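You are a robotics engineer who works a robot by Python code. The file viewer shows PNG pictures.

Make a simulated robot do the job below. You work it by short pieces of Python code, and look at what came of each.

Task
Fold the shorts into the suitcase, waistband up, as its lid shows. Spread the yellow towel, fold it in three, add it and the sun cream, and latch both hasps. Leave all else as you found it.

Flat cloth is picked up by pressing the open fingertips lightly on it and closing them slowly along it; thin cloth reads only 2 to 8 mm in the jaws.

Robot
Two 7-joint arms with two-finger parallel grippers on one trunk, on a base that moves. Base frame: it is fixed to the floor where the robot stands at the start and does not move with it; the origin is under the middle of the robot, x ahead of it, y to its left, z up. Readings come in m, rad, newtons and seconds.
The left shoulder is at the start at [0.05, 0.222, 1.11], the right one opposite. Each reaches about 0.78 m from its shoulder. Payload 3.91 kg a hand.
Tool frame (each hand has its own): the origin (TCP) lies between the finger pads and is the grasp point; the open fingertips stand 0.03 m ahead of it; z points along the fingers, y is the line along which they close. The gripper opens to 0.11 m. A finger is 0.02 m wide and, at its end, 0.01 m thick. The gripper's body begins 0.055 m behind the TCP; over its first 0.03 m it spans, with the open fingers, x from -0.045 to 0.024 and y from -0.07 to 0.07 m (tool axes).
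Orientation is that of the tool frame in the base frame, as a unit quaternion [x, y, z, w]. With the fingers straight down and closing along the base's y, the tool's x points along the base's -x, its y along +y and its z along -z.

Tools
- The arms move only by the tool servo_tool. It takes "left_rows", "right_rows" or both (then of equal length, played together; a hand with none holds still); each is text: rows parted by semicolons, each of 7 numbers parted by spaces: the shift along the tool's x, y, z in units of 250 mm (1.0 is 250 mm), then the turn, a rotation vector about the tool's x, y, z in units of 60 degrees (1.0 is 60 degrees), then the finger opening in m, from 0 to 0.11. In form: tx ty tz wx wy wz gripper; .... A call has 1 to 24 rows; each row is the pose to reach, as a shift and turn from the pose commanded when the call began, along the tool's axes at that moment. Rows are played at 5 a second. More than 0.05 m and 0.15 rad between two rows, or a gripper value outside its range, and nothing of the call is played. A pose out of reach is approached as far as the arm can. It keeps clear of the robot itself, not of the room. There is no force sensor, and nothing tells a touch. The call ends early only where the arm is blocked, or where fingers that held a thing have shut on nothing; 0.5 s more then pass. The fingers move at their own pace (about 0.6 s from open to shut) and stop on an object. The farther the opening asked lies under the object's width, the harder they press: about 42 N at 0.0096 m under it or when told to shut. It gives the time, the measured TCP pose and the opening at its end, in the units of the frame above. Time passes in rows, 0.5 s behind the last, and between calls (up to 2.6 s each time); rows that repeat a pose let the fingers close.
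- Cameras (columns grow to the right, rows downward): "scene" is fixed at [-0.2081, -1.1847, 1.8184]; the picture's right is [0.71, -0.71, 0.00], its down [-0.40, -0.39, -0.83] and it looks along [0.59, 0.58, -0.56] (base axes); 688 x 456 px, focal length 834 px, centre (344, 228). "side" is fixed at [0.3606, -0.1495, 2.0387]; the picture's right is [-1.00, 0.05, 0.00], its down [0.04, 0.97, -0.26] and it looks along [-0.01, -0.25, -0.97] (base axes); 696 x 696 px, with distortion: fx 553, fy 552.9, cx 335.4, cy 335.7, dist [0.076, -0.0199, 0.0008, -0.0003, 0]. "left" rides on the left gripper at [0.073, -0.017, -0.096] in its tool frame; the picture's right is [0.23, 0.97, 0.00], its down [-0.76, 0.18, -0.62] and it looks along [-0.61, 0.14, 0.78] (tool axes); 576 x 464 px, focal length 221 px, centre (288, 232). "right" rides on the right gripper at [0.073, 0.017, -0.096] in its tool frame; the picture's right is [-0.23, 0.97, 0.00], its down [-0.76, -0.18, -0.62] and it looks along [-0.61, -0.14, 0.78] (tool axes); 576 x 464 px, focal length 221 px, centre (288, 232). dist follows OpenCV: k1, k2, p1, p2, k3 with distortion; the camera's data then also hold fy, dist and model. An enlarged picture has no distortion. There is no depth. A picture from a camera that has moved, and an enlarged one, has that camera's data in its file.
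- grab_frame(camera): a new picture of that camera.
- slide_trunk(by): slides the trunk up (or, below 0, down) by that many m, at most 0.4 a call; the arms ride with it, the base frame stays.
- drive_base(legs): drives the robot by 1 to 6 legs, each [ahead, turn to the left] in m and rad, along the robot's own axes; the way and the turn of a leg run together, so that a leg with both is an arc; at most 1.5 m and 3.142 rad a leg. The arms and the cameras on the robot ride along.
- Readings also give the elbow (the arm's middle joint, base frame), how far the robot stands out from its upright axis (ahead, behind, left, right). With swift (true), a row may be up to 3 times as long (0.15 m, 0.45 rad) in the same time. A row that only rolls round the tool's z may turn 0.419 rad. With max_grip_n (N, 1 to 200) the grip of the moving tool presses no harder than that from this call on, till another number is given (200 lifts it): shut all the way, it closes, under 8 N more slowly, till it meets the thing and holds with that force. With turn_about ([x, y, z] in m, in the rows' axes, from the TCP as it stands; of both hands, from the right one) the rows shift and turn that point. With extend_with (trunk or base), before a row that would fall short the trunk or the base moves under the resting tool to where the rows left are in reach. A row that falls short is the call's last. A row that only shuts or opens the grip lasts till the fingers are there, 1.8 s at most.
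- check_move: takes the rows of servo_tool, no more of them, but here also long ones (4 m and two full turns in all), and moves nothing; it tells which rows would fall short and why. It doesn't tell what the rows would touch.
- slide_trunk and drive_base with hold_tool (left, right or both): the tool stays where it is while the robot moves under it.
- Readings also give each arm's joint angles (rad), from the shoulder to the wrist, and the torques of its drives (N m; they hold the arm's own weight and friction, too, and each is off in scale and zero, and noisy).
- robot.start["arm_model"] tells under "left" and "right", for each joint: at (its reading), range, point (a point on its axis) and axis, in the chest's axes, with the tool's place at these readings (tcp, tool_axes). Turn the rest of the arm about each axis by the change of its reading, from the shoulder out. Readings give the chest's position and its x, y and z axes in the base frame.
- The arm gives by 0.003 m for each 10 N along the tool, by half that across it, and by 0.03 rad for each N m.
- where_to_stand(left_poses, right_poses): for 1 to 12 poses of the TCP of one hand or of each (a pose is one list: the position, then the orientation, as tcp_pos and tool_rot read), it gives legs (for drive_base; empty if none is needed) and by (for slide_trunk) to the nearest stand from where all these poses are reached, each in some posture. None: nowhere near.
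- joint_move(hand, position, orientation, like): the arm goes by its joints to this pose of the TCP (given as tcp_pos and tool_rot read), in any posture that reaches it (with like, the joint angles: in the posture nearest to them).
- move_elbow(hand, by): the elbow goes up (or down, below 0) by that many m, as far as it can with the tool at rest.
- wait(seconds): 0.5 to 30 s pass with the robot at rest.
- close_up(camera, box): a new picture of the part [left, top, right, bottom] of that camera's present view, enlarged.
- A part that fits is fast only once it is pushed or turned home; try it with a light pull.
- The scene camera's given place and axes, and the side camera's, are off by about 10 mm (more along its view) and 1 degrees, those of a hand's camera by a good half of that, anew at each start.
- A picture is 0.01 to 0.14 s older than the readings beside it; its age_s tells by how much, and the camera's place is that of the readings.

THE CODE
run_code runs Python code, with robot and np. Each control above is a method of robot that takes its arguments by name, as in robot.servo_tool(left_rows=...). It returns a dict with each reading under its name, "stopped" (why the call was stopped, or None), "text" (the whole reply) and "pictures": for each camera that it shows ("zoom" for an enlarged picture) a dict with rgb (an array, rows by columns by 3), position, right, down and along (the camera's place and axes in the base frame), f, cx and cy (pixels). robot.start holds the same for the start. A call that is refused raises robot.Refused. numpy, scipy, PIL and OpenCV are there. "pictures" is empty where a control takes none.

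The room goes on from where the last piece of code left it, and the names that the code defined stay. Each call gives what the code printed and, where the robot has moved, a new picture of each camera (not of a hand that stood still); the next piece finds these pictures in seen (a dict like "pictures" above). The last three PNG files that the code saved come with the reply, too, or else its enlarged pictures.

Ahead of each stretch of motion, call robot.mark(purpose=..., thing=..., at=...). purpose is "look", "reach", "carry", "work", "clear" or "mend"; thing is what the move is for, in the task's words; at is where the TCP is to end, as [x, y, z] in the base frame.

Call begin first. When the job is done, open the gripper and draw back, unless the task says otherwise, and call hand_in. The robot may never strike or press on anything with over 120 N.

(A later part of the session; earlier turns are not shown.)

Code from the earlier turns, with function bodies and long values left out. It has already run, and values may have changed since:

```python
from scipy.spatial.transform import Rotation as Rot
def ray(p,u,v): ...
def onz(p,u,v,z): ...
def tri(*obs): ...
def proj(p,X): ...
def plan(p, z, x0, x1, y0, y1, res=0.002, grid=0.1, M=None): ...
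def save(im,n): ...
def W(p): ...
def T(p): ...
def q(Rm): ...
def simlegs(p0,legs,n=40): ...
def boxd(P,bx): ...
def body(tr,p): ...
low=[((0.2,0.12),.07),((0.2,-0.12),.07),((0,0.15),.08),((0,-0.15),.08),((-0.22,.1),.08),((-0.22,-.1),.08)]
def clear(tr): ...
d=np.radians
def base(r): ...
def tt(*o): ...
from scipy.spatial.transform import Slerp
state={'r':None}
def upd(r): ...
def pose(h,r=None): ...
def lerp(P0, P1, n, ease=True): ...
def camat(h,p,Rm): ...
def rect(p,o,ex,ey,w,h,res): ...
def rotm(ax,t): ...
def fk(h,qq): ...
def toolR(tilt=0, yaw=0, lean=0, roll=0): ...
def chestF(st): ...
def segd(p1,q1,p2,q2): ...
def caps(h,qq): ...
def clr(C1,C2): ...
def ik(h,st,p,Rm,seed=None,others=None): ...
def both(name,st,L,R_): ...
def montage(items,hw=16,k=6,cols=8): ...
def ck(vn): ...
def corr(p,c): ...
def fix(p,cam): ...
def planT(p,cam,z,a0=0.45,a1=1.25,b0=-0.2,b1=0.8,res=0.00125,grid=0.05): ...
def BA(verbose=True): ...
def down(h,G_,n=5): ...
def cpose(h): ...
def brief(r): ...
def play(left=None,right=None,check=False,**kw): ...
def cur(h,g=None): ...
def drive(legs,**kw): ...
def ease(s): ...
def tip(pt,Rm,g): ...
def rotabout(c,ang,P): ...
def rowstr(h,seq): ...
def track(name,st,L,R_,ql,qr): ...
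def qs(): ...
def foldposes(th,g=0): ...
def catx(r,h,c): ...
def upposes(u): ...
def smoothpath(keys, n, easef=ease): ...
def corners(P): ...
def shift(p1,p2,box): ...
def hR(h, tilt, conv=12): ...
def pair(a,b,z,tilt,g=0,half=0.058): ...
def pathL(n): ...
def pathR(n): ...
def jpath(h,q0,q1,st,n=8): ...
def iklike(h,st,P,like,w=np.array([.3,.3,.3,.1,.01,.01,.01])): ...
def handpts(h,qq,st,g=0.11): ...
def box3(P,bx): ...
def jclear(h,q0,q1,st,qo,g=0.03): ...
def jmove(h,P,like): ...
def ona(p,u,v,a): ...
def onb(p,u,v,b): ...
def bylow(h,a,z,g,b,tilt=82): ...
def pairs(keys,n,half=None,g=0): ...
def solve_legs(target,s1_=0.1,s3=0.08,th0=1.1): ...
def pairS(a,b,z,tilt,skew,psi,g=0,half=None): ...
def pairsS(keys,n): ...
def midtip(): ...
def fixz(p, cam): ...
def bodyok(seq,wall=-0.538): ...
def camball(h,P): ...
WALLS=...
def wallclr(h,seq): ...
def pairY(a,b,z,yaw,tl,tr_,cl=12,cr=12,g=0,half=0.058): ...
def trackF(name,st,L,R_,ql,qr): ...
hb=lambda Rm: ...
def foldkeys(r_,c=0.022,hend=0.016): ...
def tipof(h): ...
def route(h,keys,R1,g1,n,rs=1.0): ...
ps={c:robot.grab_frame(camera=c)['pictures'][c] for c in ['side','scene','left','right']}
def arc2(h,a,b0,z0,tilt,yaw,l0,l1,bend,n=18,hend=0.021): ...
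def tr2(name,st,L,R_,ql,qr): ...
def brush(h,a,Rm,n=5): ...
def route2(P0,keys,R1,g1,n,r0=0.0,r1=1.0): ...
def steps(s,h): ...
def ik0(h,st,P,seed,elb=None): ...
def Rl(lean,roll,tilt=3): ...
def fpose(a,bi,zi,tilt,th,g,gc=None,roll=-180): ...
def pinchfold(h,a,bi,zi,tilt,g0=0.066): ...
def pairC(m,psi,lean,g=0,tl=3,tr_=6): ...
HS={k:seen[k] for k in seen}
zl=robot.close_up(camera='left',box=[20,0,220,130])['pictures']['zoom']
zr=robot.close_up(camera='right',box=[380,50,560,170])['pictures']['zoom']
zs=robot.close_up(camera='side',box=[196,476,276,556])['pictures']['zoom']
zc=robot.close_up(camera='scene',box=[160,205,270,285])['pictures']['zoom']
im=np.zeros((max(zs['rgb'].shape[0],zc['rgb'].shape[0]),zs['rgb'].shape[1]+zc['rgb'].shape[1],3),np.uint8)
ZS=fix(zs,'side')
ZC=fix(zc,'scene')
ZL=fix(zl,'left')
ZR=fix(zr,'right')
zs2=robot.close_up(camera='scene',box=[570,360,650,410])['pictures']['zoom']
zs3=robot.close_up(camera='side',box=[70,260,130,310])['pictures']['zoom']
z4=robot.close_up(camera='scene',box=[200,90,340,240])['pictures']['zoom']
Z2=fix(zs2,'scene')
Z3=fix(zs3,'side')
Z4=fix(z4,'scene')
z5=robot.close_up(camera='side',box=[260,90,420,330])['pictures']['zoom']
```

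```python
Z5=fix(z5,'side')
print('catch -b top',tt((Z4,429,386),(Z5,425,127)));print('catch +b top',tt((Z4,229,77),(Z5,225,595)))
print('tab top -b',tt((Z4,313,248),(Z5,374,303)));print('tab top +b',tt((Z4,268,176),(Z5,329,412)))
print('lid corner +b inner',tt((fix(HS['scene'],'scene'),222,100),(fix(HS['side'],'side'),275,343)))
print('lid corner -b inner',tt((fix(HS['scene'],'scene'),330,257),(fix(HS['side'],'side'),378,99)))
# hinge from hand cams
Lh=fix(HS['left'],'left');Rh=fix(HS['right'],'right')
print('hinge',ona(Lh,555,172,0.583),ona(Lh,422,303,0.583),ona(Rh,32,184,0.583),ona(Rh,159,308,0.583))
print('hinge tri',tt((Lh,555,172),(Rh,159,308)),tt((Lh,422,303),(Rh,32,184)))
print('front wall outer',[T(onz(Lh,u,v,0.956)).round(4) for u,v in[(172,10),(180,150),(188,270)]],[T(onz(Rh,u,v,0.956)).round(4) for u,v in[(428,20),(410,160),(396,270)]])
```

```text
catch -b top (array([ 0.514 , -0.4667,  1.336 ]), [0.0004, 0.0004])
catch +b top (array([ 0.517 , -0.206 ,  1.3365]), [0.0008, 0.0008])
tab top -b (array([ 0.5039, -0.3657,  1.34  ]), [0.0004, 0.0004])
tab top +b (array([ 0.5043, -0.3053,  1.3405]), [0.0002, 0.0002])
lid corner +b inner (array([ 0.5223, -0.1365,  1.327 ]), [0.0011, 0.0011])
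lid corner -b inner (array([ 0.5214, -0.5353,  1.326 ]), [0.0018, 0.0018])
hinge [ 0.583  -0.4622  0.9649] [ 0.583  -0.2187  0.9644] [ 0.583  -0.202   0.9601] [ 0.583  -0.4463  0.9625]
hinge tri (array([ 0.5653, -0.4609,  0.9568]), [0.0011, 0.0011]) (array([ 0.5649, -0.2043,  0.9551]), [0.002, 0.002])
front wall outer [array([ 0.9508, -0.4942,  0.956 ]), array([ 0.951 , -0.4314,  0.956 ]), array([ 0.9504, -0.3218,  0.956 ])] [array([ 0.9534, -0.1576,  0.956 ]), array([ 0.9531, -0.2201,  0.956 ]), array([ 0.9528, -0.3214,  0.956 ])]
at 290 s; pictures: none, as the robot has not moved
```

```python
BOT=np.array([0.5437,0.1245]);u_b=np.array([np.cos(d(161.3)),np.sin(d(161.3)),0])
RB=toolR(80,-18.7)
def gB(back=0.0,z=0.912,g=0.07,Rm=RB): return (np.r_[BOT,z]-(0.016+back)*u_b,Rm,g)
b0=base(state['r']);print(low)
for hd in(220,228,236):
    stA=(b0[0],b0[1],d(hd),1.11);print(hd,clear(simlegs(b0,[[0,d(hd)-b0[2]]])))
    for nm,P in[('grasp',gB()),('place',tip([0.632,-0.445,0.885],hR('right',28,10),0.03)),('lid',tip([0.505,-0.256,1.32],hR('right',90,0),0.04))]:
        o,Rc=chestF(stA);sh=o+Rc@fk('right',qs()[1])[2][1];w=P[0]-0.19*P[1][:,2]
        qq,e=ik0('right',stA,P,np.array([1.6,0.8,-1.7,0.6,1.0,-0.5,-1.2]),-1.7);print('  ',nm,'dist %.3f'%np.linalg.norm(w-sh),'err %.4f'%e,qq.round(2))
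```

```text
[((0.2, 0.12), 0.07), ((0.2, -0.12), 0.07), ((0, 0.15), 0.08), ((0, -0.15), 0.08), ((-0.22, 0.1), 0.08), ((-0.22, -0.1), 0.08)]
220 {'lid': 0.267, 'table': -0.033, 't2': 1.473, 'mop': 2.027, 'cab': 0.388, 'behind': 1.697}
   grasp dist 0.584 err 0.0000 [ 0.99  1.24 -1.7   0.35 -0.86 -0.22 -0.11]
   place dist 0.552 err 0.0000 [ 1.56  0.69 -1.7   0.83  1.39 -1.01 -0.69]
   lid dist 0.559 err 0.0000 [ 2.07  0.89 -1.7   0.75  0.6  -0.67 -0.69]
228 {'lid': 0.267, 'table': -0.033, 't2': 1.473, 'mop': 2.027, 'cab': 0.388, 'behind': 1.697}
   grasp dist 0.581 err 0.0000 [ 0.71  1.42 -1.7   0.43 -0.82 -0.29  0.14]
   place dist 0.526 err 0.0000 [ 1.57  0.98 -1.7   1.06  1.33 -1.03 -0.6 ]
   lid dist 0.541 err 0.0000 [ 2.17  1.14 -1.7   0.94  0.53 -0.75 -0.74]
236 {'lid': 0.253, 'table': -0.033, 't2': 1.473, 'mop': 2.027, 'cab': 0.388, 'behind': 1.697}
   grasp dist 0.584 err 0.0000 [ 0.16  1.46 -1.7   0.35 -0.73 -0.37  0.62]
   place dist 0.503 err 0.0000 [ 1.58  1.24 -1.7   1.22  1.29 -1.04 -0.55]
   lid dist 0.527 err 0.0000 [ 2.31  1.36 -1.7   1.05  0.49 -0.82 -0.86]
at 290 s; pictures: none, as the robot has not moved
```

```python
k1=robot.close_up(camera='side',box=[0,130,180,320])['pictures']['zoom'];k2=robot.close_up(camera='scene',box=[568,270,688,456])['pictures']['zoom']
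save(k1['rgb'],'z.png');save(k2['rgb'],'z2.png')
k3=robot.close_up(camera='scene',box=[120,130,300,456])['pictures']['zoom'];save(k3['rgb'],'z3.png')
```

```text
at 290 s; pictures: z.png, z2.png, z3.png
```

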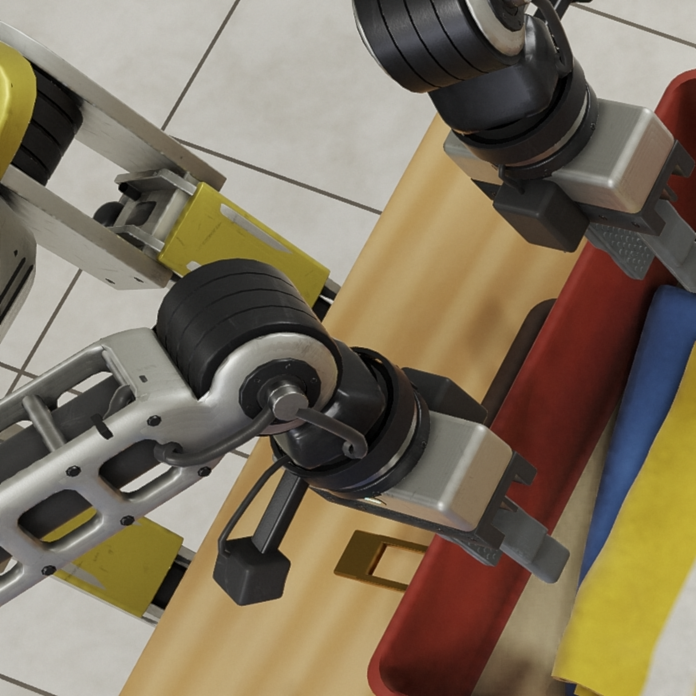

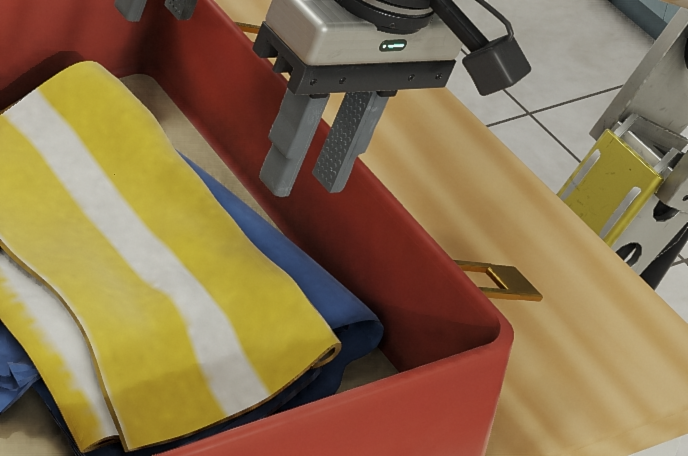

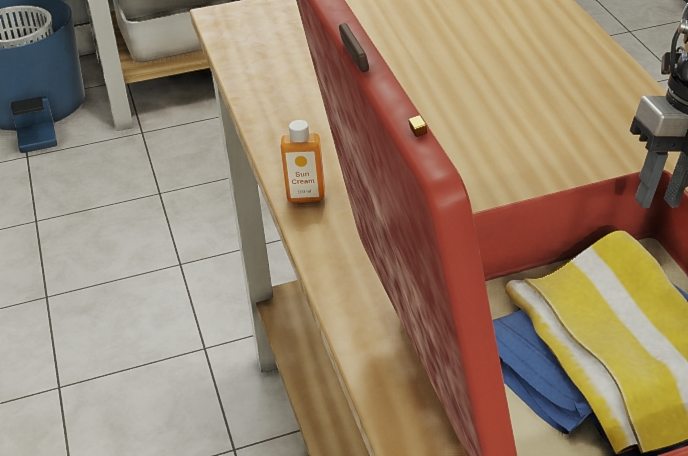

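```python
print(robot.start['stands out'])
K1=fix(k1,'side');K2=fix(k2,'scene');K3=fix(k3,'scene')
print('plate top -b',tt((K1,201,182),(K2,660,182)),'+b',tt((K1,157,258),(K2,606,130)))
print('plate low -b (b assumed)',onb(K1,329,271,-0.47))
for u,v in[(258,305),(300,430),(262,372),(275,372)]:
    print('shelf',[T(onz(K3,u,v,z)).round(3) for z in(0.0,0.15,0.2,0.25)])
save(ps['right']['rgb'][200:320,150:400].repeat(3,0).repeat(3,1),'z.png')
```

```text
[0.5, 0.29, 0.4, 0.51]
plate top -b (array([ 1.2147, -0.3998,  0.8741]), [0.0188, 0.0188]) +b (array([ 1.2143, -0.3431,  0.8763]), [0.0184, 0.0184])
plate low -b (b assumed) [ 1.3106 -0.47    0.599 ]
shelf [array([ 0.56 ,  0.898, -0.   ]), array([0.537, 0.728, 0.15 ]), array([0.529, 0.671, 0.2  ]), array([0.521, 0.614, 0.25 ])]
shelf [array([0.551, 0.494, 0.   ]), array([0.529, 0.356, 0.15 ]), array([0.522, 0.311, 0.2  ]), array([0.514, 0.265, 0.25 ])]
shelf [array([0.518, 0.685, 0.   ]), array([0.499, 0.531, 0.15 ]), array([0.492, 0.48 , 0.2  ]), array([0.486, 0.429, 0.25 ])]
shelf [array([0.544, 0.674, 0.   ]), array([0.522, 0.521, 0.15 ]), array([0.515, 0.471, 0.2  ]), array([0.508, 0.42 , 0.25 ])]
at 290 s; pictures: z.png
```

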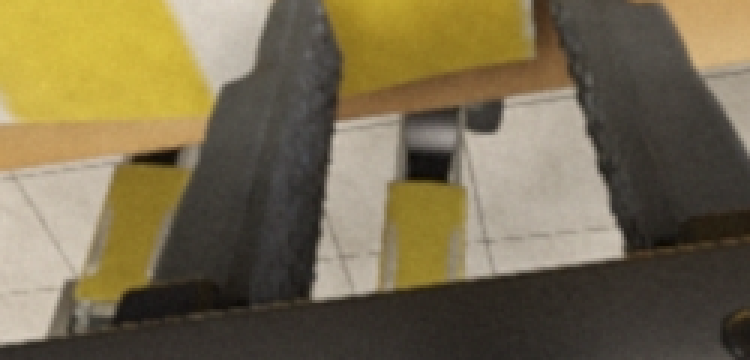

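```python
for b in(-0.26,-0.24,-0.2): print(b,onb(K2,660,182,b),onb(K2,606,130,b+0.06))
print('left leg side view',onb(K1,222,178,-0.51),onb(K1,201,182,-0.47),onb(K1,157,258,-0.41))
print('right leg low plate',tt((K1,184,536),(K2,610,248)))
def routeR(h,keys,Rkeys,g1,n):
    c=cur(h);ts=[0]+[k[0] for k in Rkeys];sl_=Slerp(ts,Rot.from_matrix([c[1]]+[k[1] for k in Rkeys]));pts=smoothpath([(0,tipof(h))]+keys,n)
    return [tip(p,sl_(min(ts[-1],ease((i+1)/n))).as_matrix(),c[2]+(g1-c[2])*min(1,(i+1)/n*1.3)) for i,p in enumerate(pts)]
Ppre=gB(0.135,0.935,0.07,toolR(76,-18.7));tp=Ppre[0]+0.03*Ppre[1][:,2];print(tp)
n=22
sr=routeR('right',[(0.25,[0.875,-0.16,1.015]),(0.6,[0.80,-0.01,1.0]),(1,tp)],[(1,Ppre[1])],0.07,n)
sl=routeR('left',[(0.35,[0.91,-0.42,1.025]),(1,[0.97,-0.45,1.03])],[(1,toolR(55,0))],0.0,n)
print(steps(sl,'left'),steps(sr,'right'),wallclr('left',sl),wallclr('right',sr))
play(sl,sr,check=True)
```

```text
-0.26 [ 1.3628 -0.26    0.6935] [ 1.3553 -0.2     0.7041]
-0.24 [ 1.3865 -0.24    0.6688] [ 1.3774 -0.18    0.6812]
-0.2 [ 1.434  -0.2     0.6195] [ 1.4217 -0.14    0.6353]
left leg side view [ 1.4199 -0.51    0.6062] [ 1.3688 -0.47    0.6948] [ 1.3831 -0.41    0.6764]
right leg low plate (array([ 1.3296, -0.2418,  0.6048]), [0.0179, 0.0179])
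[0.6592 0.0854 0.9277]
(np.float64(0.007), 0.096) (np.float64(0.029), 0.093) 0.038 0.0362
every row is in reach
at 290 s; pictures: scene, side
```

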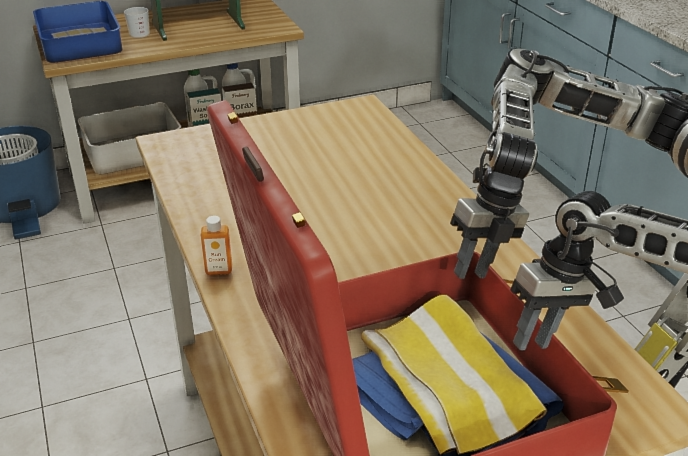

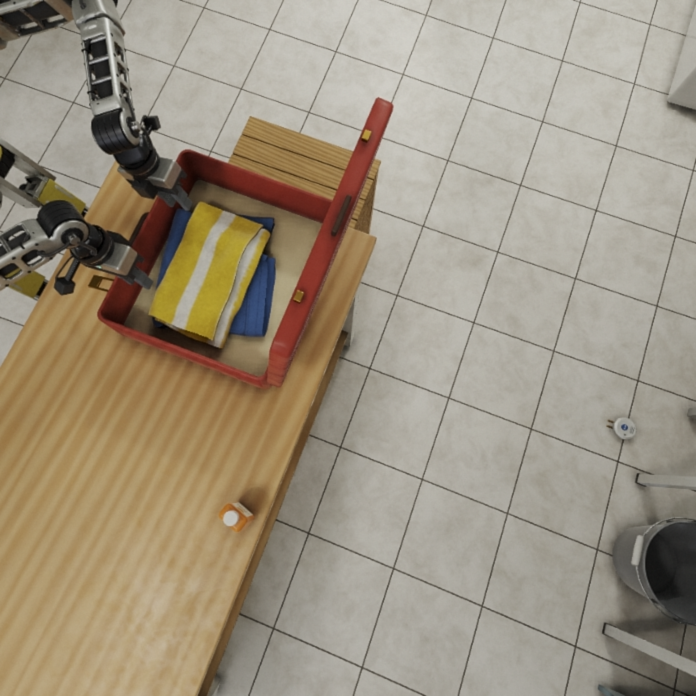

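```python
robot.mark(purpose='reach',thing='sun cream',at=list(W(gB()[0])))
r=play(sl,sr)
```

```text
t 294.6 stopped: None | base [ 1.4201 -0.3248  3.1364] chest z 1.1106
  left [ 0.9947 -0.4497  1.0476] z [-0.817 -0.007 -0.577] x [-0.577 -0.001  0.817] w 0.0 q [2.271, 0.677, -2.063, 2.419, 0.934, -1.332, -1.262] elbow [ 1.177 -0.717  1.26 ]
  right [0.6871 0.0763 0.9345] z [-0.918  0.309 -0.247] x [-0.235  0.078  0.969] w 0.0695 q [1.557, 0.63, -2.1, 0.946, 0.098, -0.562, -1.148] elbow [1.122 0.062 1.097]
at 295 s; pictures: scene, right, left, side
```

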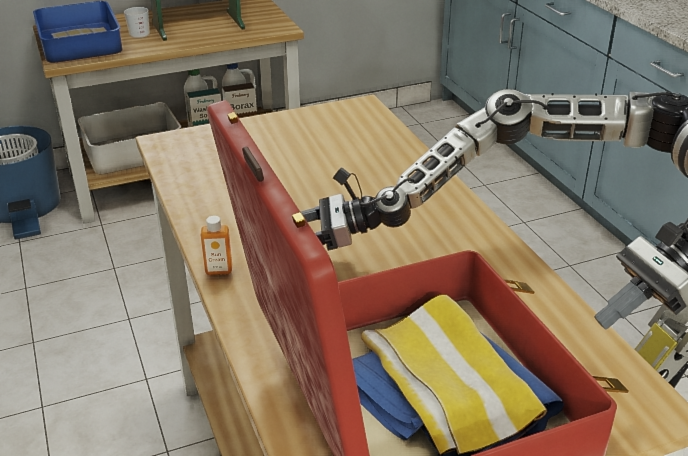

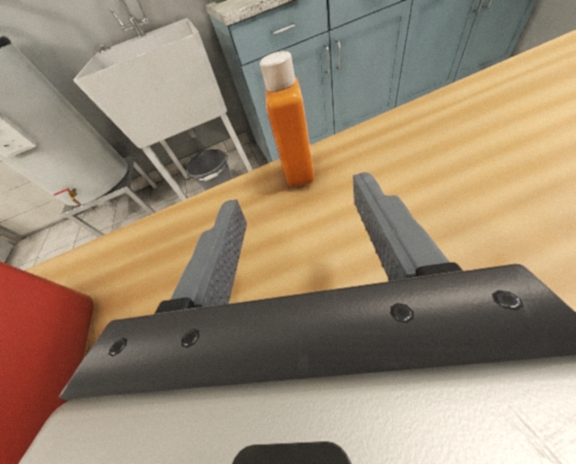

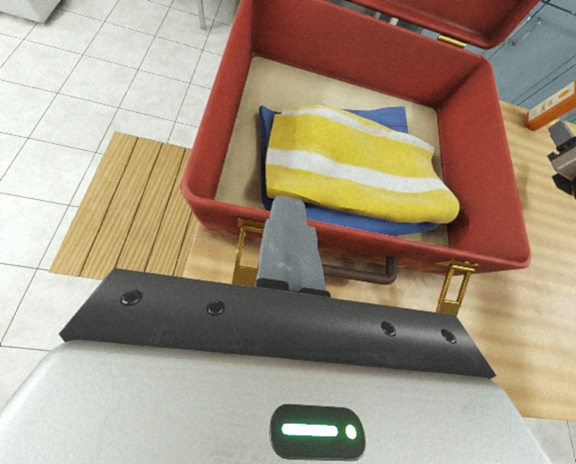

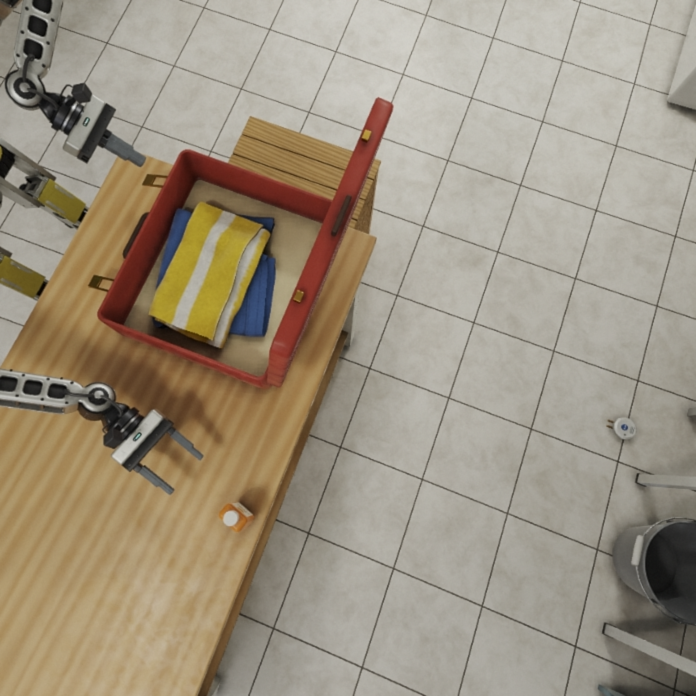

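```python
HS2={k:seen[k] for k in seen}
zh=robot.close_up(camera='left',box=[400,0,540,100])['pictures']['zoom'];save(zh['rgb'],'z.png')
Rr=fix(seen['right'],'right');print('cap',tt((Rr,276,58),(ZS,300,371),(ZC,334,82)))
r=drive([[0,d(228)-base(state['r'])[2]]],hold_tool='right')
```

```text
cap (array([0.5436, 0.1251, 0.9678]), [0.0004, 0.0005, 0.0007])
t 302.1 stopped: None | base [ 1.4208 -0.3234 -2.3046] chest z 1.1125
  left [ 1.2324 -0.7262  1.0468] z [-0.539 -0.615 -0.575] x [-0.38  -0.431  0.818] w 0.0 q [2.258, 0.682, -2.061, 2.423, 0.92, -1.337, -1.26] elbow [ 1.553 -0.768  1.259]
  right [0.6865 0.0757 0.9346] z [-0.92   0.307 -0.244] x [-0.231  0.079  0.97 ] w 0.0695 q [1.688, 2.14, -2.04, 1.545, -0.18, -0.576, -1.262] elbow [1.124 0.069 1.087]
at 302 s; pictures: scene, left, side, z.png
```

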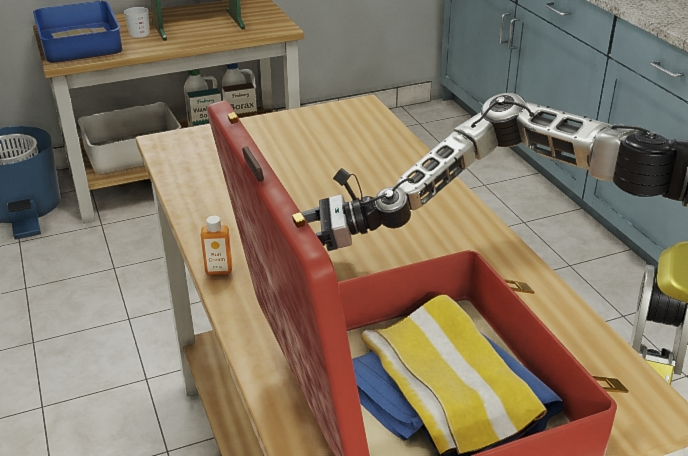

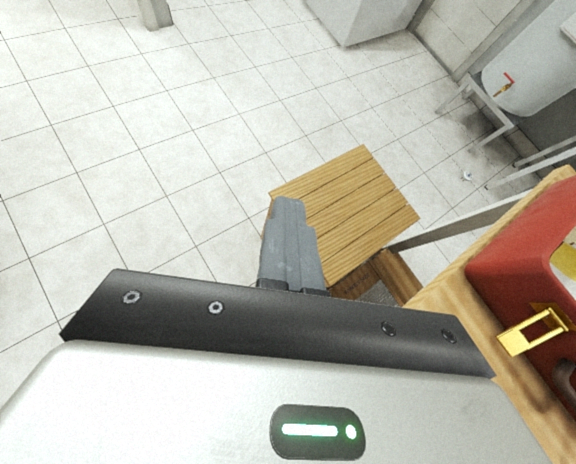

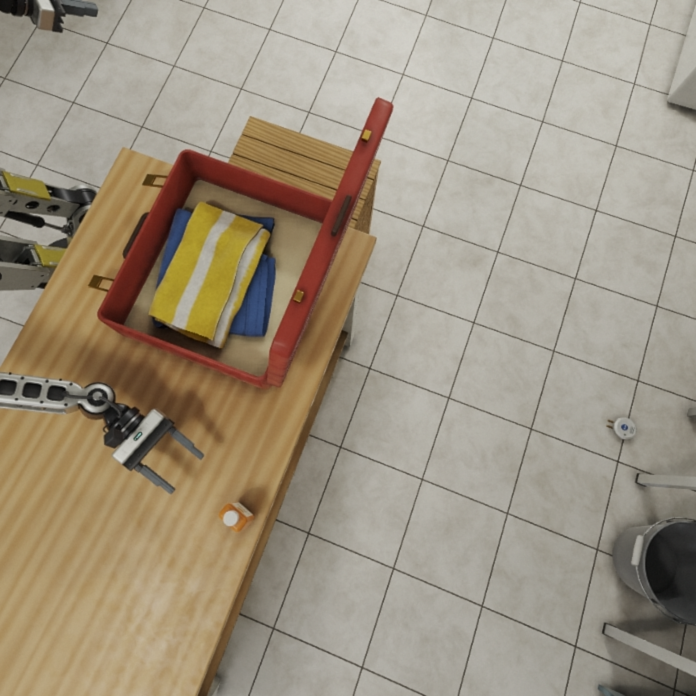

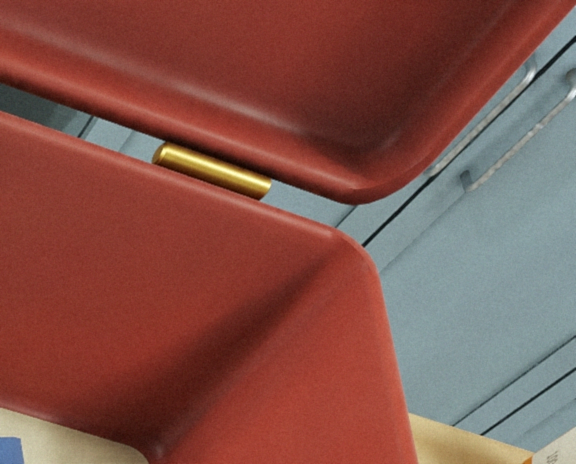

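```python
G=gB(-0.002,0.912,0.062)
sr=lerp(cur('right'),G,8)
print(steps(sr,'right'))
if play(None,sr,check=True):
    robot.mark(purpose='reach',thing='sun cream',at=list(W(G[0])))
    sr+= [(G[0],G[1],0.0)]
    r=play(None,sr,max_grip_n=12)
```

```text
(np.float64(0.021), 0.011)
every row is in reach
t 307.0 stopped: None | base [ 1.4208 -0.3234 -2.3046] chest z 1.1124
  left [ 1.2325 -0.7262  1.0469] z [-0.539 -0.615 -0.575] x [-0.38  -0.431  0.818] w 0.0 q [2.258, 0.682, -2.061, 2.423, 0.92, -1.337, -1.26] elbow [ 1.553 -0.769  1.259]
  right [0.5571 0.1199 0.9122] z [-0.932  0.319 -0.17 ] x [-0.16   0.056  0.986] w 0.0314 q [1.084, 1.337, -2.571, 0.375, -0.583, -0.344, 0.428] elbow [ 0.968 -0.066  1.06 ]
at 307 s; pictures: scene, right, side
```

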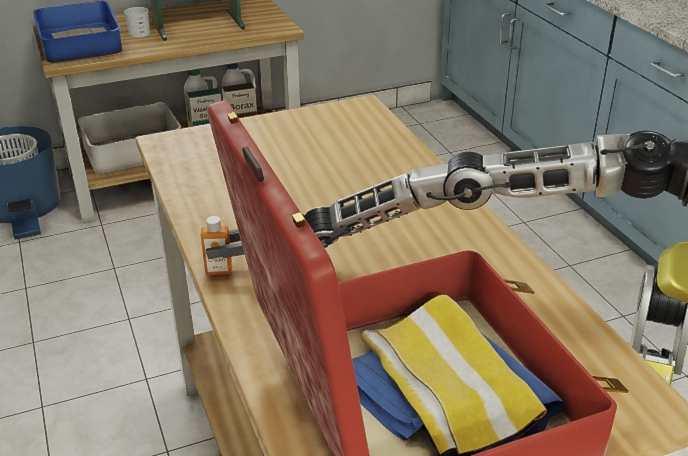

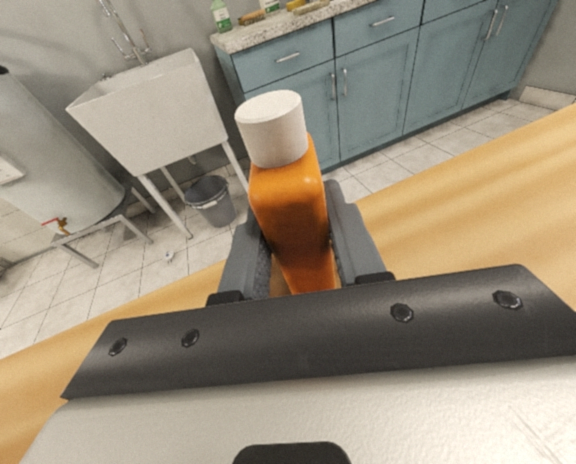

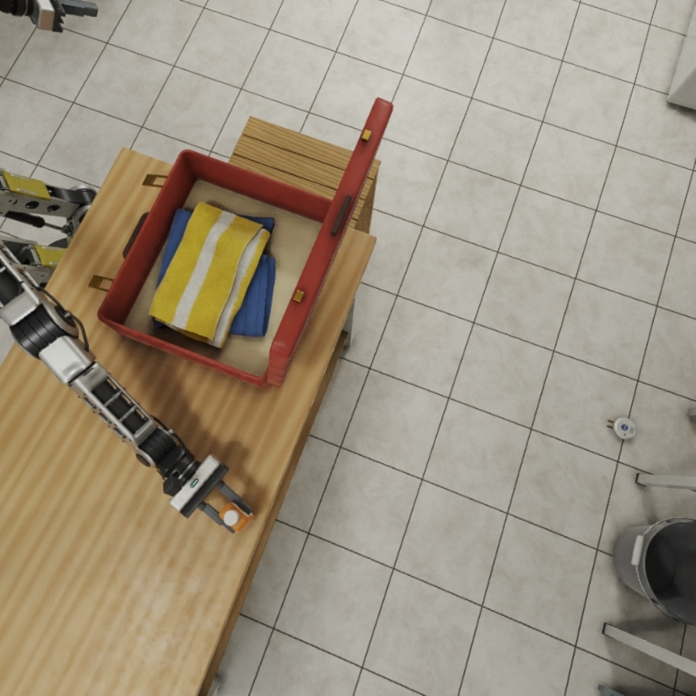

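```python
Lh2=fix(HS2['left'],'left')
print('floor corner',tt((Lh2,253,57),(Lh,501,77)),'floor corner +b',tt((Lh2,439,110),(Rh,87,95)))
print('hinge +b end',tt((Lh2,466,45.5),(Rh,11,166)),tt((Lh2,438,38),(Rh,53,204)))
p0,R0=pose('right')[:2];vb=np.cross([0,0,1],u_b)
BP=np.array([np.r_[BOT,0]+s1*0.025*u_b+s2*0.016*vb+[0,0,z] for s1 in(-1,1) for s2 in(-1,1) for z in np.linspace(0.849,0.947,6)]+[np.r_[BOT,0]+s1*0.012*u_b+s2*0.012*vb+[0,0,0.968] for s1 in(-1,1) for s2 in(-1,1)])
BPt=(BP-p0)@R0
def bpts(P): return P[0]+BPt@P[1].T
RP=hR('right',30,10)
Q=bpts((np.zeros(3),RP,0));pP=np.array([0.634,-0.445,0.858])-np.array([Q[:,0].mean(),(Q[:,1].min()+Q[:,1].max())/2,Q[:,2].min()+0.002])
PF=(pP,RP,0.0);Q=bpts(PF);print('final tcp',pP,'bottle',Q.min(0),Q.max(0),'tip',pP+0.03*RP[:,2])
def bodypts(P,g=0.045):
    return P[0]+np.array([[x,y,z] for x in(-.045,.024) for y in(-.07,.07) for z in(-.055,-.085)]+[[x,s*(g/2+0.01),0.03] for x in(-.01,.01) for s in(-1,1)])@P[1].T
print(bodypts(PF).round(3))
PH=(pP-0.085*RP[:,2]+[-0.012,0,0],RP,0.0);tH=PH[0]+0.03*RP[:,2]
sr=routeR('right',[(0.12,[0.565,0.116,0.95]),(0.3,[0.66,0.04,1.02]),(0.5,[0.70,-0.12,1.045]),(0.75,[0.69,-0.32,1.02]),(1,tH)],[(0.12,cur('right')[1]),(0.9,RP),(1,RP)],0.0,24)
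LID=(0.48,0.59,-0.545,-0.13,0.95,1.34)
print(steps(sr,'right'),wallclr('right',[(P[0],P[1],0.032) for P in sr]),min(box3(bpts(P),b) for P in sr for b in WALLS+[LID]),min(box3(bodypts(P),LID) for P in sr))
print([round(bpts(P)[:,2].min(),3) for P in sr])
play(None,sr,check=True)
```

```text
floor corner (array([ 0.4796, -0.5493,  0.7684]), [0.0009, 0.0009]) floor corner +b (array([ 0.6092, -0.1398,  0.8621]), [0.0032, 0.0032])
hinge +b end (array([ 0.5832, -0.1802,  0.9627]), [0.0009, 0.0009]) (array([ 0.5791, -0.2291,  0.9588]), [0.0003, 0.0003])
final tcp [ 0.6411 -0.4412  0.898 ] bottle [ 0.6075 -0.5046  0.856 ] [ 0.6606 -0.3854  0.9156] tip [ 0.6263 -0.4464  0.8724]
[[ 0.611 -0.476  0.987]
 [ 0.626 -0.471  1.012]
 [ 0.733 -0.476  0.917]
 [ 0.747 -0.471  0.942]
 [ 0.605 -0.408  0.976]
 [ 0.62  -0.403  1.002]
 [ 0.727 -0.408  0.906]
 [ 0.741 -0.403  0.932]
 [ 0.599 -0.456  0.89 ]
 [ 0.655 -0.456  0.858]
 [ 0.597 -0.437  0.887]
 [ 0.654 -0.437  0.855]]
(np.float64(0.046), 0.113) 0.0378 0.03449979632040786 0.03717047105279159
[np.float64(0.857), np.float64(0.867), np.float64(0.879), np.float64(0.892), np.float64(0.907), np.float64(0.926), np.float64(0.944), np.float64(0.958), np.float64(0.968), np.float64(0.978), np.float64(0.986), np.float64(0.991), np.float64(0.993), np.float64(0.993), np.float64(0.991), np.float64(0.989), np.float64(0.987), np.float64(0.983), np.float64(0.977), np.float64(0.97), np.float64(0.96), np.float64(0.948), np.float64(0.938), np.float64(0.928)]
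every row is in reach
at 307 s; pictures: scene, side
```

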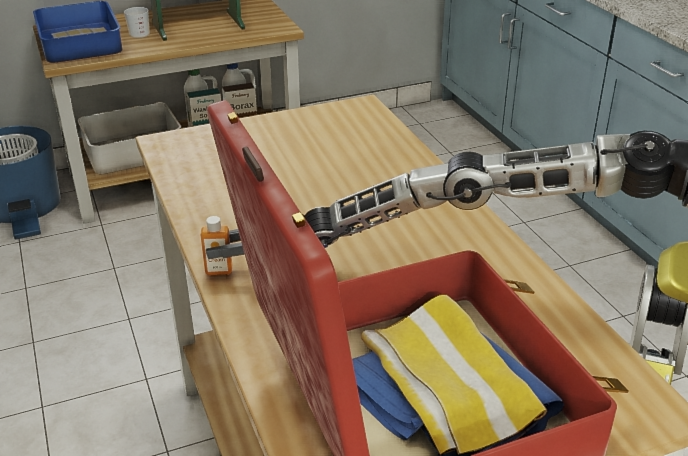

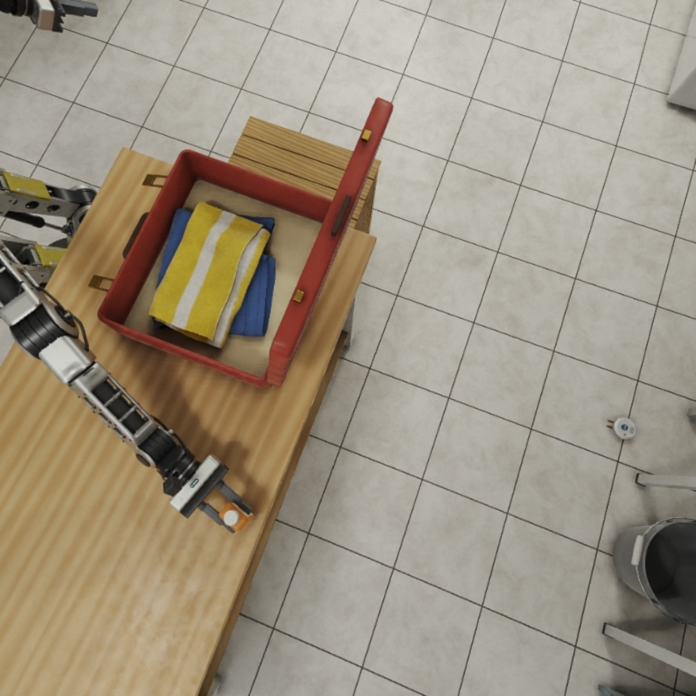

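```python
robot.mark(purpose='carry',thing='sun cream',at=list(W(PF[0])))
r=play(None,sr)
z=robot.close_up(camera='side',box=[180,150,360,330])['pictures']['zoom'];save(z['rgb'],'z.png')
```

```text
t 312.3 stopped: None | base [ 1.4208 -0.3234 -2.3046] chest z 1.1105
  left [ 1.2324 -0.7262  1.0469] z [-0.539 -0.615 -0.575] x [-0.38  -0.431  0.818] w 0.0 q [2.264, 0.684, -2.059, 2.421, 0.929, -1.335, -1.264] elbow [ 1.554 -0.768  1.258]
  right [ 0.6709 -0.4265  0.9707] z [-0.494 -0.174 -0.852] x [-0.088  0.985 -0.15 ] w 0.0313 q [1.157, 0.997, -0.824, 1.286, 0.906, -1.428, -0.654] elbow [ 0.932 -0.172  1.053]
at 312 s; pictures: scene, right, side, z.png
```

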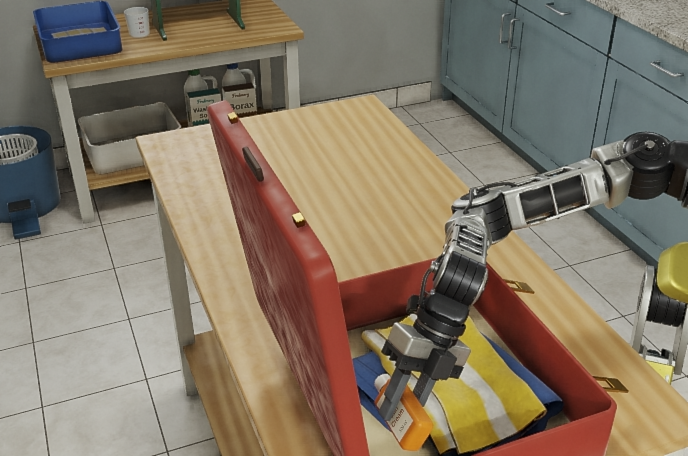

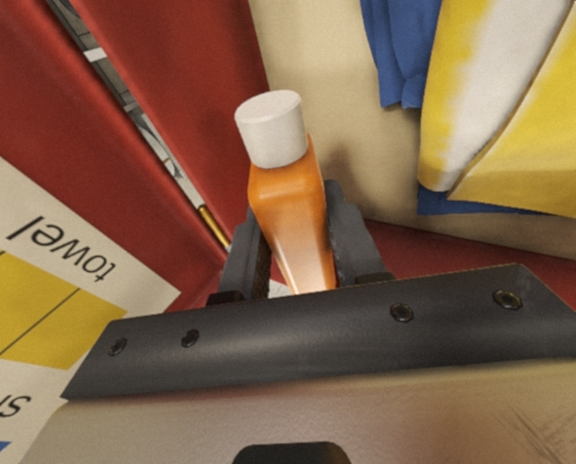

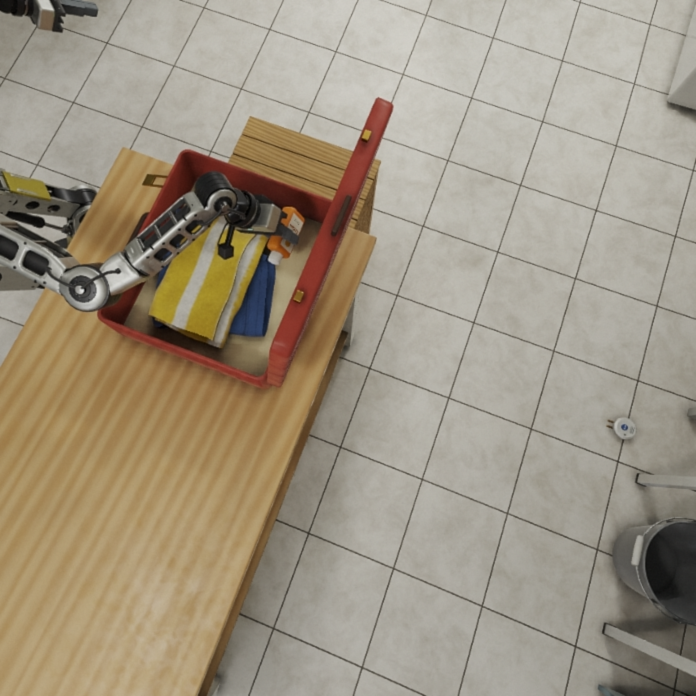

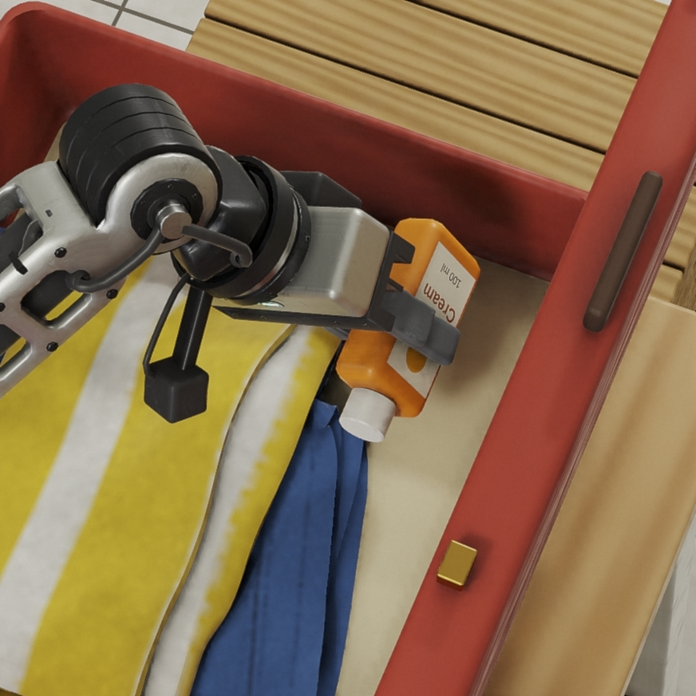

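```python
Rr=fix(seen['right'],'right')
print('hem corner',tt((Rr,418,213),(fix(HS['side'],'side'),274,218),(Lh,418,89)))
print('floor/back wall line',[ona(Rr,u,v,0.592) for u,v in[(250,5),(268,88)]],[onb(Rr,u,v,-0.539) for u,v in[(400,226),(560,250)]])
robot.mark(purpose='carry',thing='sun cream',at=list(W(PF[0])))
r=upd(robot.move_elbow(hand='right',by=0.09));brief(r)
```

```text
hem corner (array([ 0.7246, -0.4986,  0.871 ]), [0.0022, 0.0022, 0.001])
floor/back wall line [array([ 0.592 , -0.3486,  0.8509]), array([ 0.592 , -0.3987,  0.8543])] [array([ 0.715 , -0.539 ,  0.8527]), array([ 0.8371, -0.539 ,  0.8444])]
t 314.1 stopped: None | base [ 1.4208 -0.3234 -2.3046] chest z 1.1128
  left [ 1.2324 -0.7262  1.047 ] z [-0.539 -0.615 -0.575] x [-0.38  -0.431  0.818] w 0.0 q [2.257, 0.684, -2.061, 2.423, 0.918, -1.337, -1.26] elbow [ 1.553 -0.769  1.259]
  right [ 0.6709 -0.4267  0.97  ] z [-0.493 -0.174 -0.852] x [-0.087  0.985 -0.151] w 0.0313 q [1.775, 1.08, -1.815, 1.286, 1.302, -1.122, -0.496] elbow [ 0.93  -0.157  1.14 ]
at 314 s; pictures: scene, side
```

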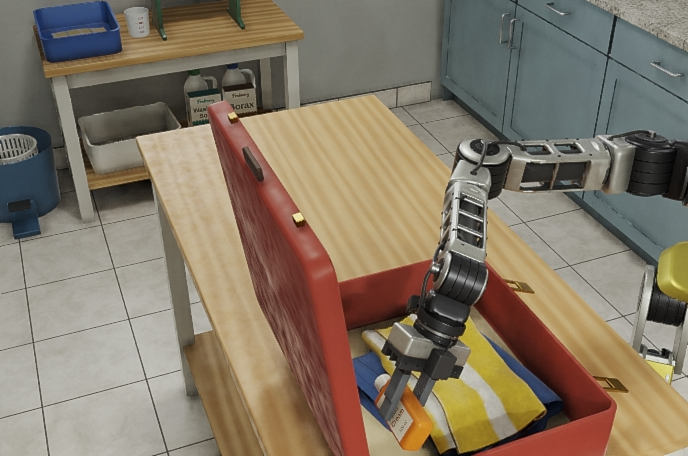

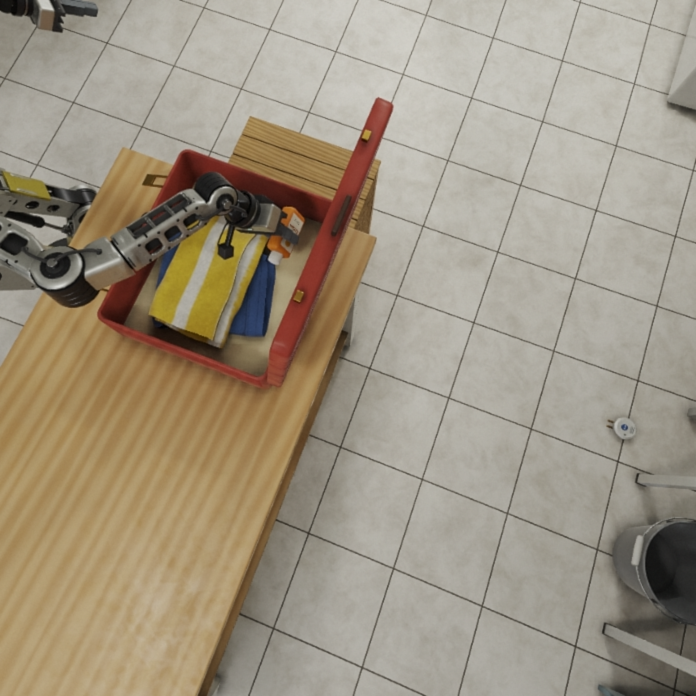

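```python
PF2=(PF[0]+[0.002,0,0],RP,0.0)
sr=lerp(cur('right'),PF2,6)
print(wallclr('right',[(PF2[0],RP,0.044)]))
if play(None,sr,check=True):
    r=play(None,sr)
    if r['stopped'] is None:
        robot.mark(purpose='clear',thing='sun cream',at=list(W(PF2[0]-0.09*RP[:,2])))
        e=-RP[:,2]
        sr=[(PF2[0]+[0.001,0,0.001],RP,0.043)]+[(PF2[0]+[0.001,0,0.001]+s*e,RP,0.043) for s in(0.008,0.02,0.035,0.055,0.08)]
        r=play(None,sr,max_grip_n=200)
        z=robot.close_up(camera='side',box=[180,150,360,330])['pictures']['zoom'];save(z['rgb'],'z.png')
```

```text
0.0047
every row is in reach
t 315.7 stopped: None | base [ 1.4208 -0.3234 -2.3046] chest z 1.1128
  left [ 1.2323 -0.7262  1.0469] z [-0.539 -0.615 -0.575] x [-0.38  -0.431  0.818] w 0.0 q [2.257, 0.684, -2.061, 2.423, 0.918, -1.337, -1.26] elbow [ 1.553 -0.769  1.259]
  right [ 0.6434 -0.4414  0.898 ] z [-0.493 -0.175 -0.852] x [-0.09   0.985 -0.15 ] w 0.0313 q [1.618, 0.956, -1.861, 1.058, 1.353, -0.923, -0.543] elbow [ 0.925 -0.195  1.116]
t 317.3 stopped: None | base [ 1.4208 -0.3234 -2.3046] chest z 1.1128
  left [ 1.2326 -0.7262  1.0469] z [-0.539 -0.615 -0.575] x [-0.38  -0.431  0.818] w 0.0 q [2.257, 0.684, -2.061, 2.423, 0.918, -1.337, -1.26] elbow [ 1.553 -0.769  1.259]
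  right [ 0.6839 -0.4266  0.9668] z [-0.495 -0.174 -0.852] x [-0.09   0.985 -0.149] w 0.0433 q [1.777, 1.107, -1.82, 1.36, 1.274, -1.133, -0.445] elbow [ 0.932 -0.15   1.139]
at 317 s; pictures: scene, right, side, z.png
```

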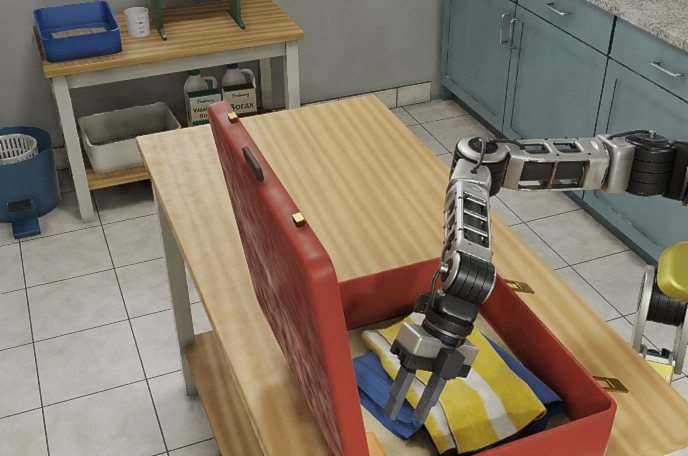

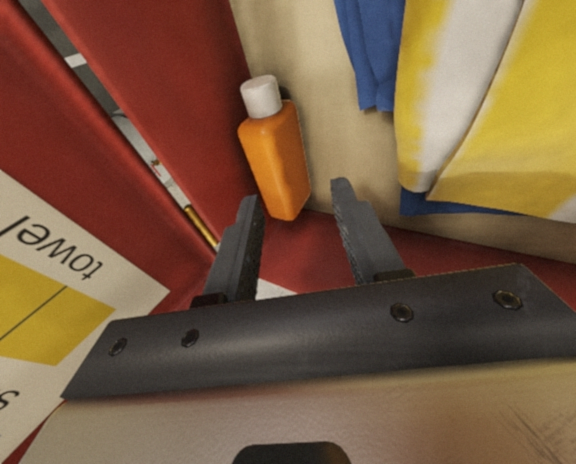

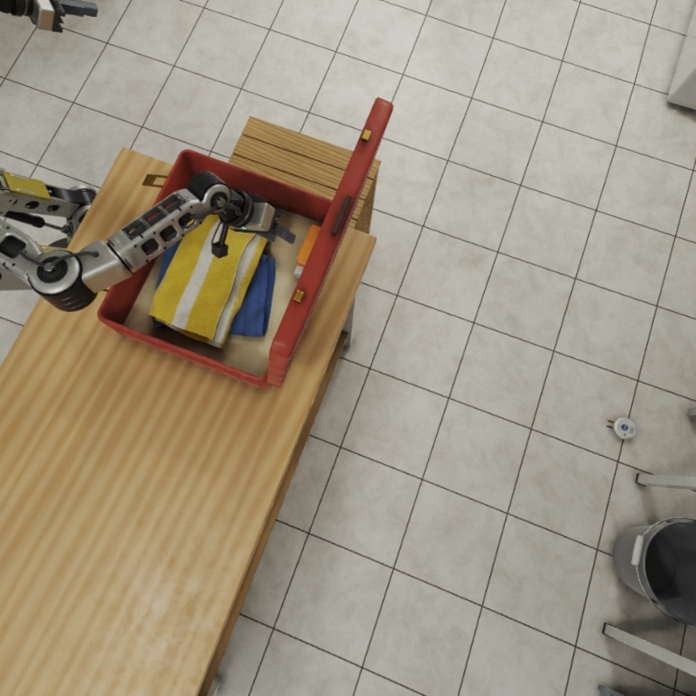

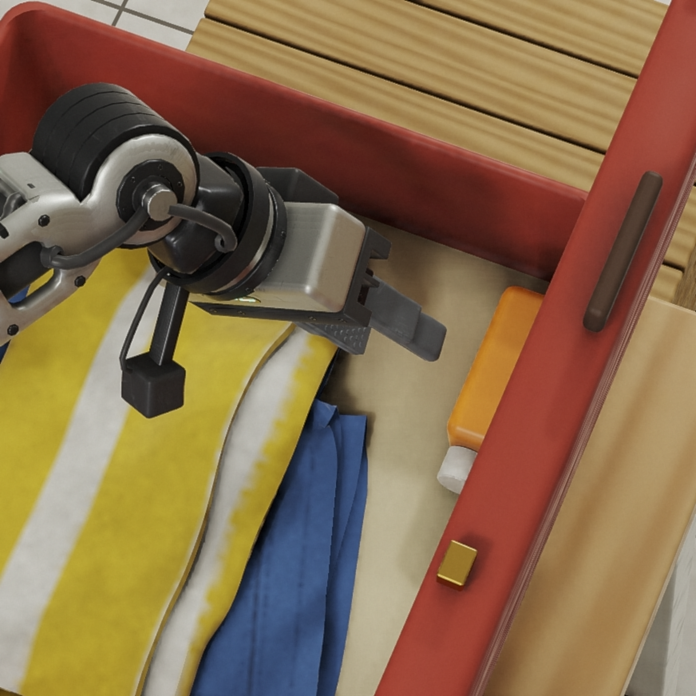

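```python
RL=hR('right',83,0)
sr=routeR('right',[(0.25,[0.69,-0.39,1.04]),(0.65,[0.655,-0.29,1.24]),(1,[0.585,-0.258,1.33])],[(1,RL)],0.04,16)
print(steps(sr,'right'),min(box3(bodypts(P,0.04),(0.48,0.56,-0.545,-0.13,1.15,1.34)) for P in sr),min(box3(bodypts(P,0.04),(0.48,0.59,-0.545,-0.13,0.95,1.15)) for P in sr))
if play(None,sr,check=True):
    robot.mark(purpose='reach',thing='suitcase lid',at=list(W(np.array([0.54,-0.258,1.326]))))
    r=play(None,sr)
    z=robot.close_up(camera='right',box=[160,40,400,300])['pictures']['zoom'];save(z['rgb'],'z.png')
    z2=robot.close_up(camera='scene',box=[200,90,400,280])['pictures']['zoom'];save(z2['rgb'],'z2.png')
```

```text
(np.float64(0.047), 0.073) 0.028656080302154385 0.057714522079026054
every row is in reach
t 320.9 stopped: None | base [ 1.4208 -0.3234 -2.3046] chest z 1.1126
  left [ 1.2325 -0.7263  1.0469] z [-0.539 -0.615 -0.575] x [-0.38  -0.431  0.818] w 0.0 q [2.257, 0.684, -2.061, 2.423, 0.92, -1.337, -1.26] elbow [ 1.553 -0.769  1.259]
  right [ 0.6149 -0.2583  1.3338] z [-0.992 -0.001 -0.125] x [-0.001  1.    -0.   ] w 0.0403 q [2.278, 1.258, -1.632, 1.318, 0.599, -1.15, -0.806] elbow [ 0.959 -0.089  1.183]
at 321 s; pictures: scene, right, side, z.png, z2.png
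```

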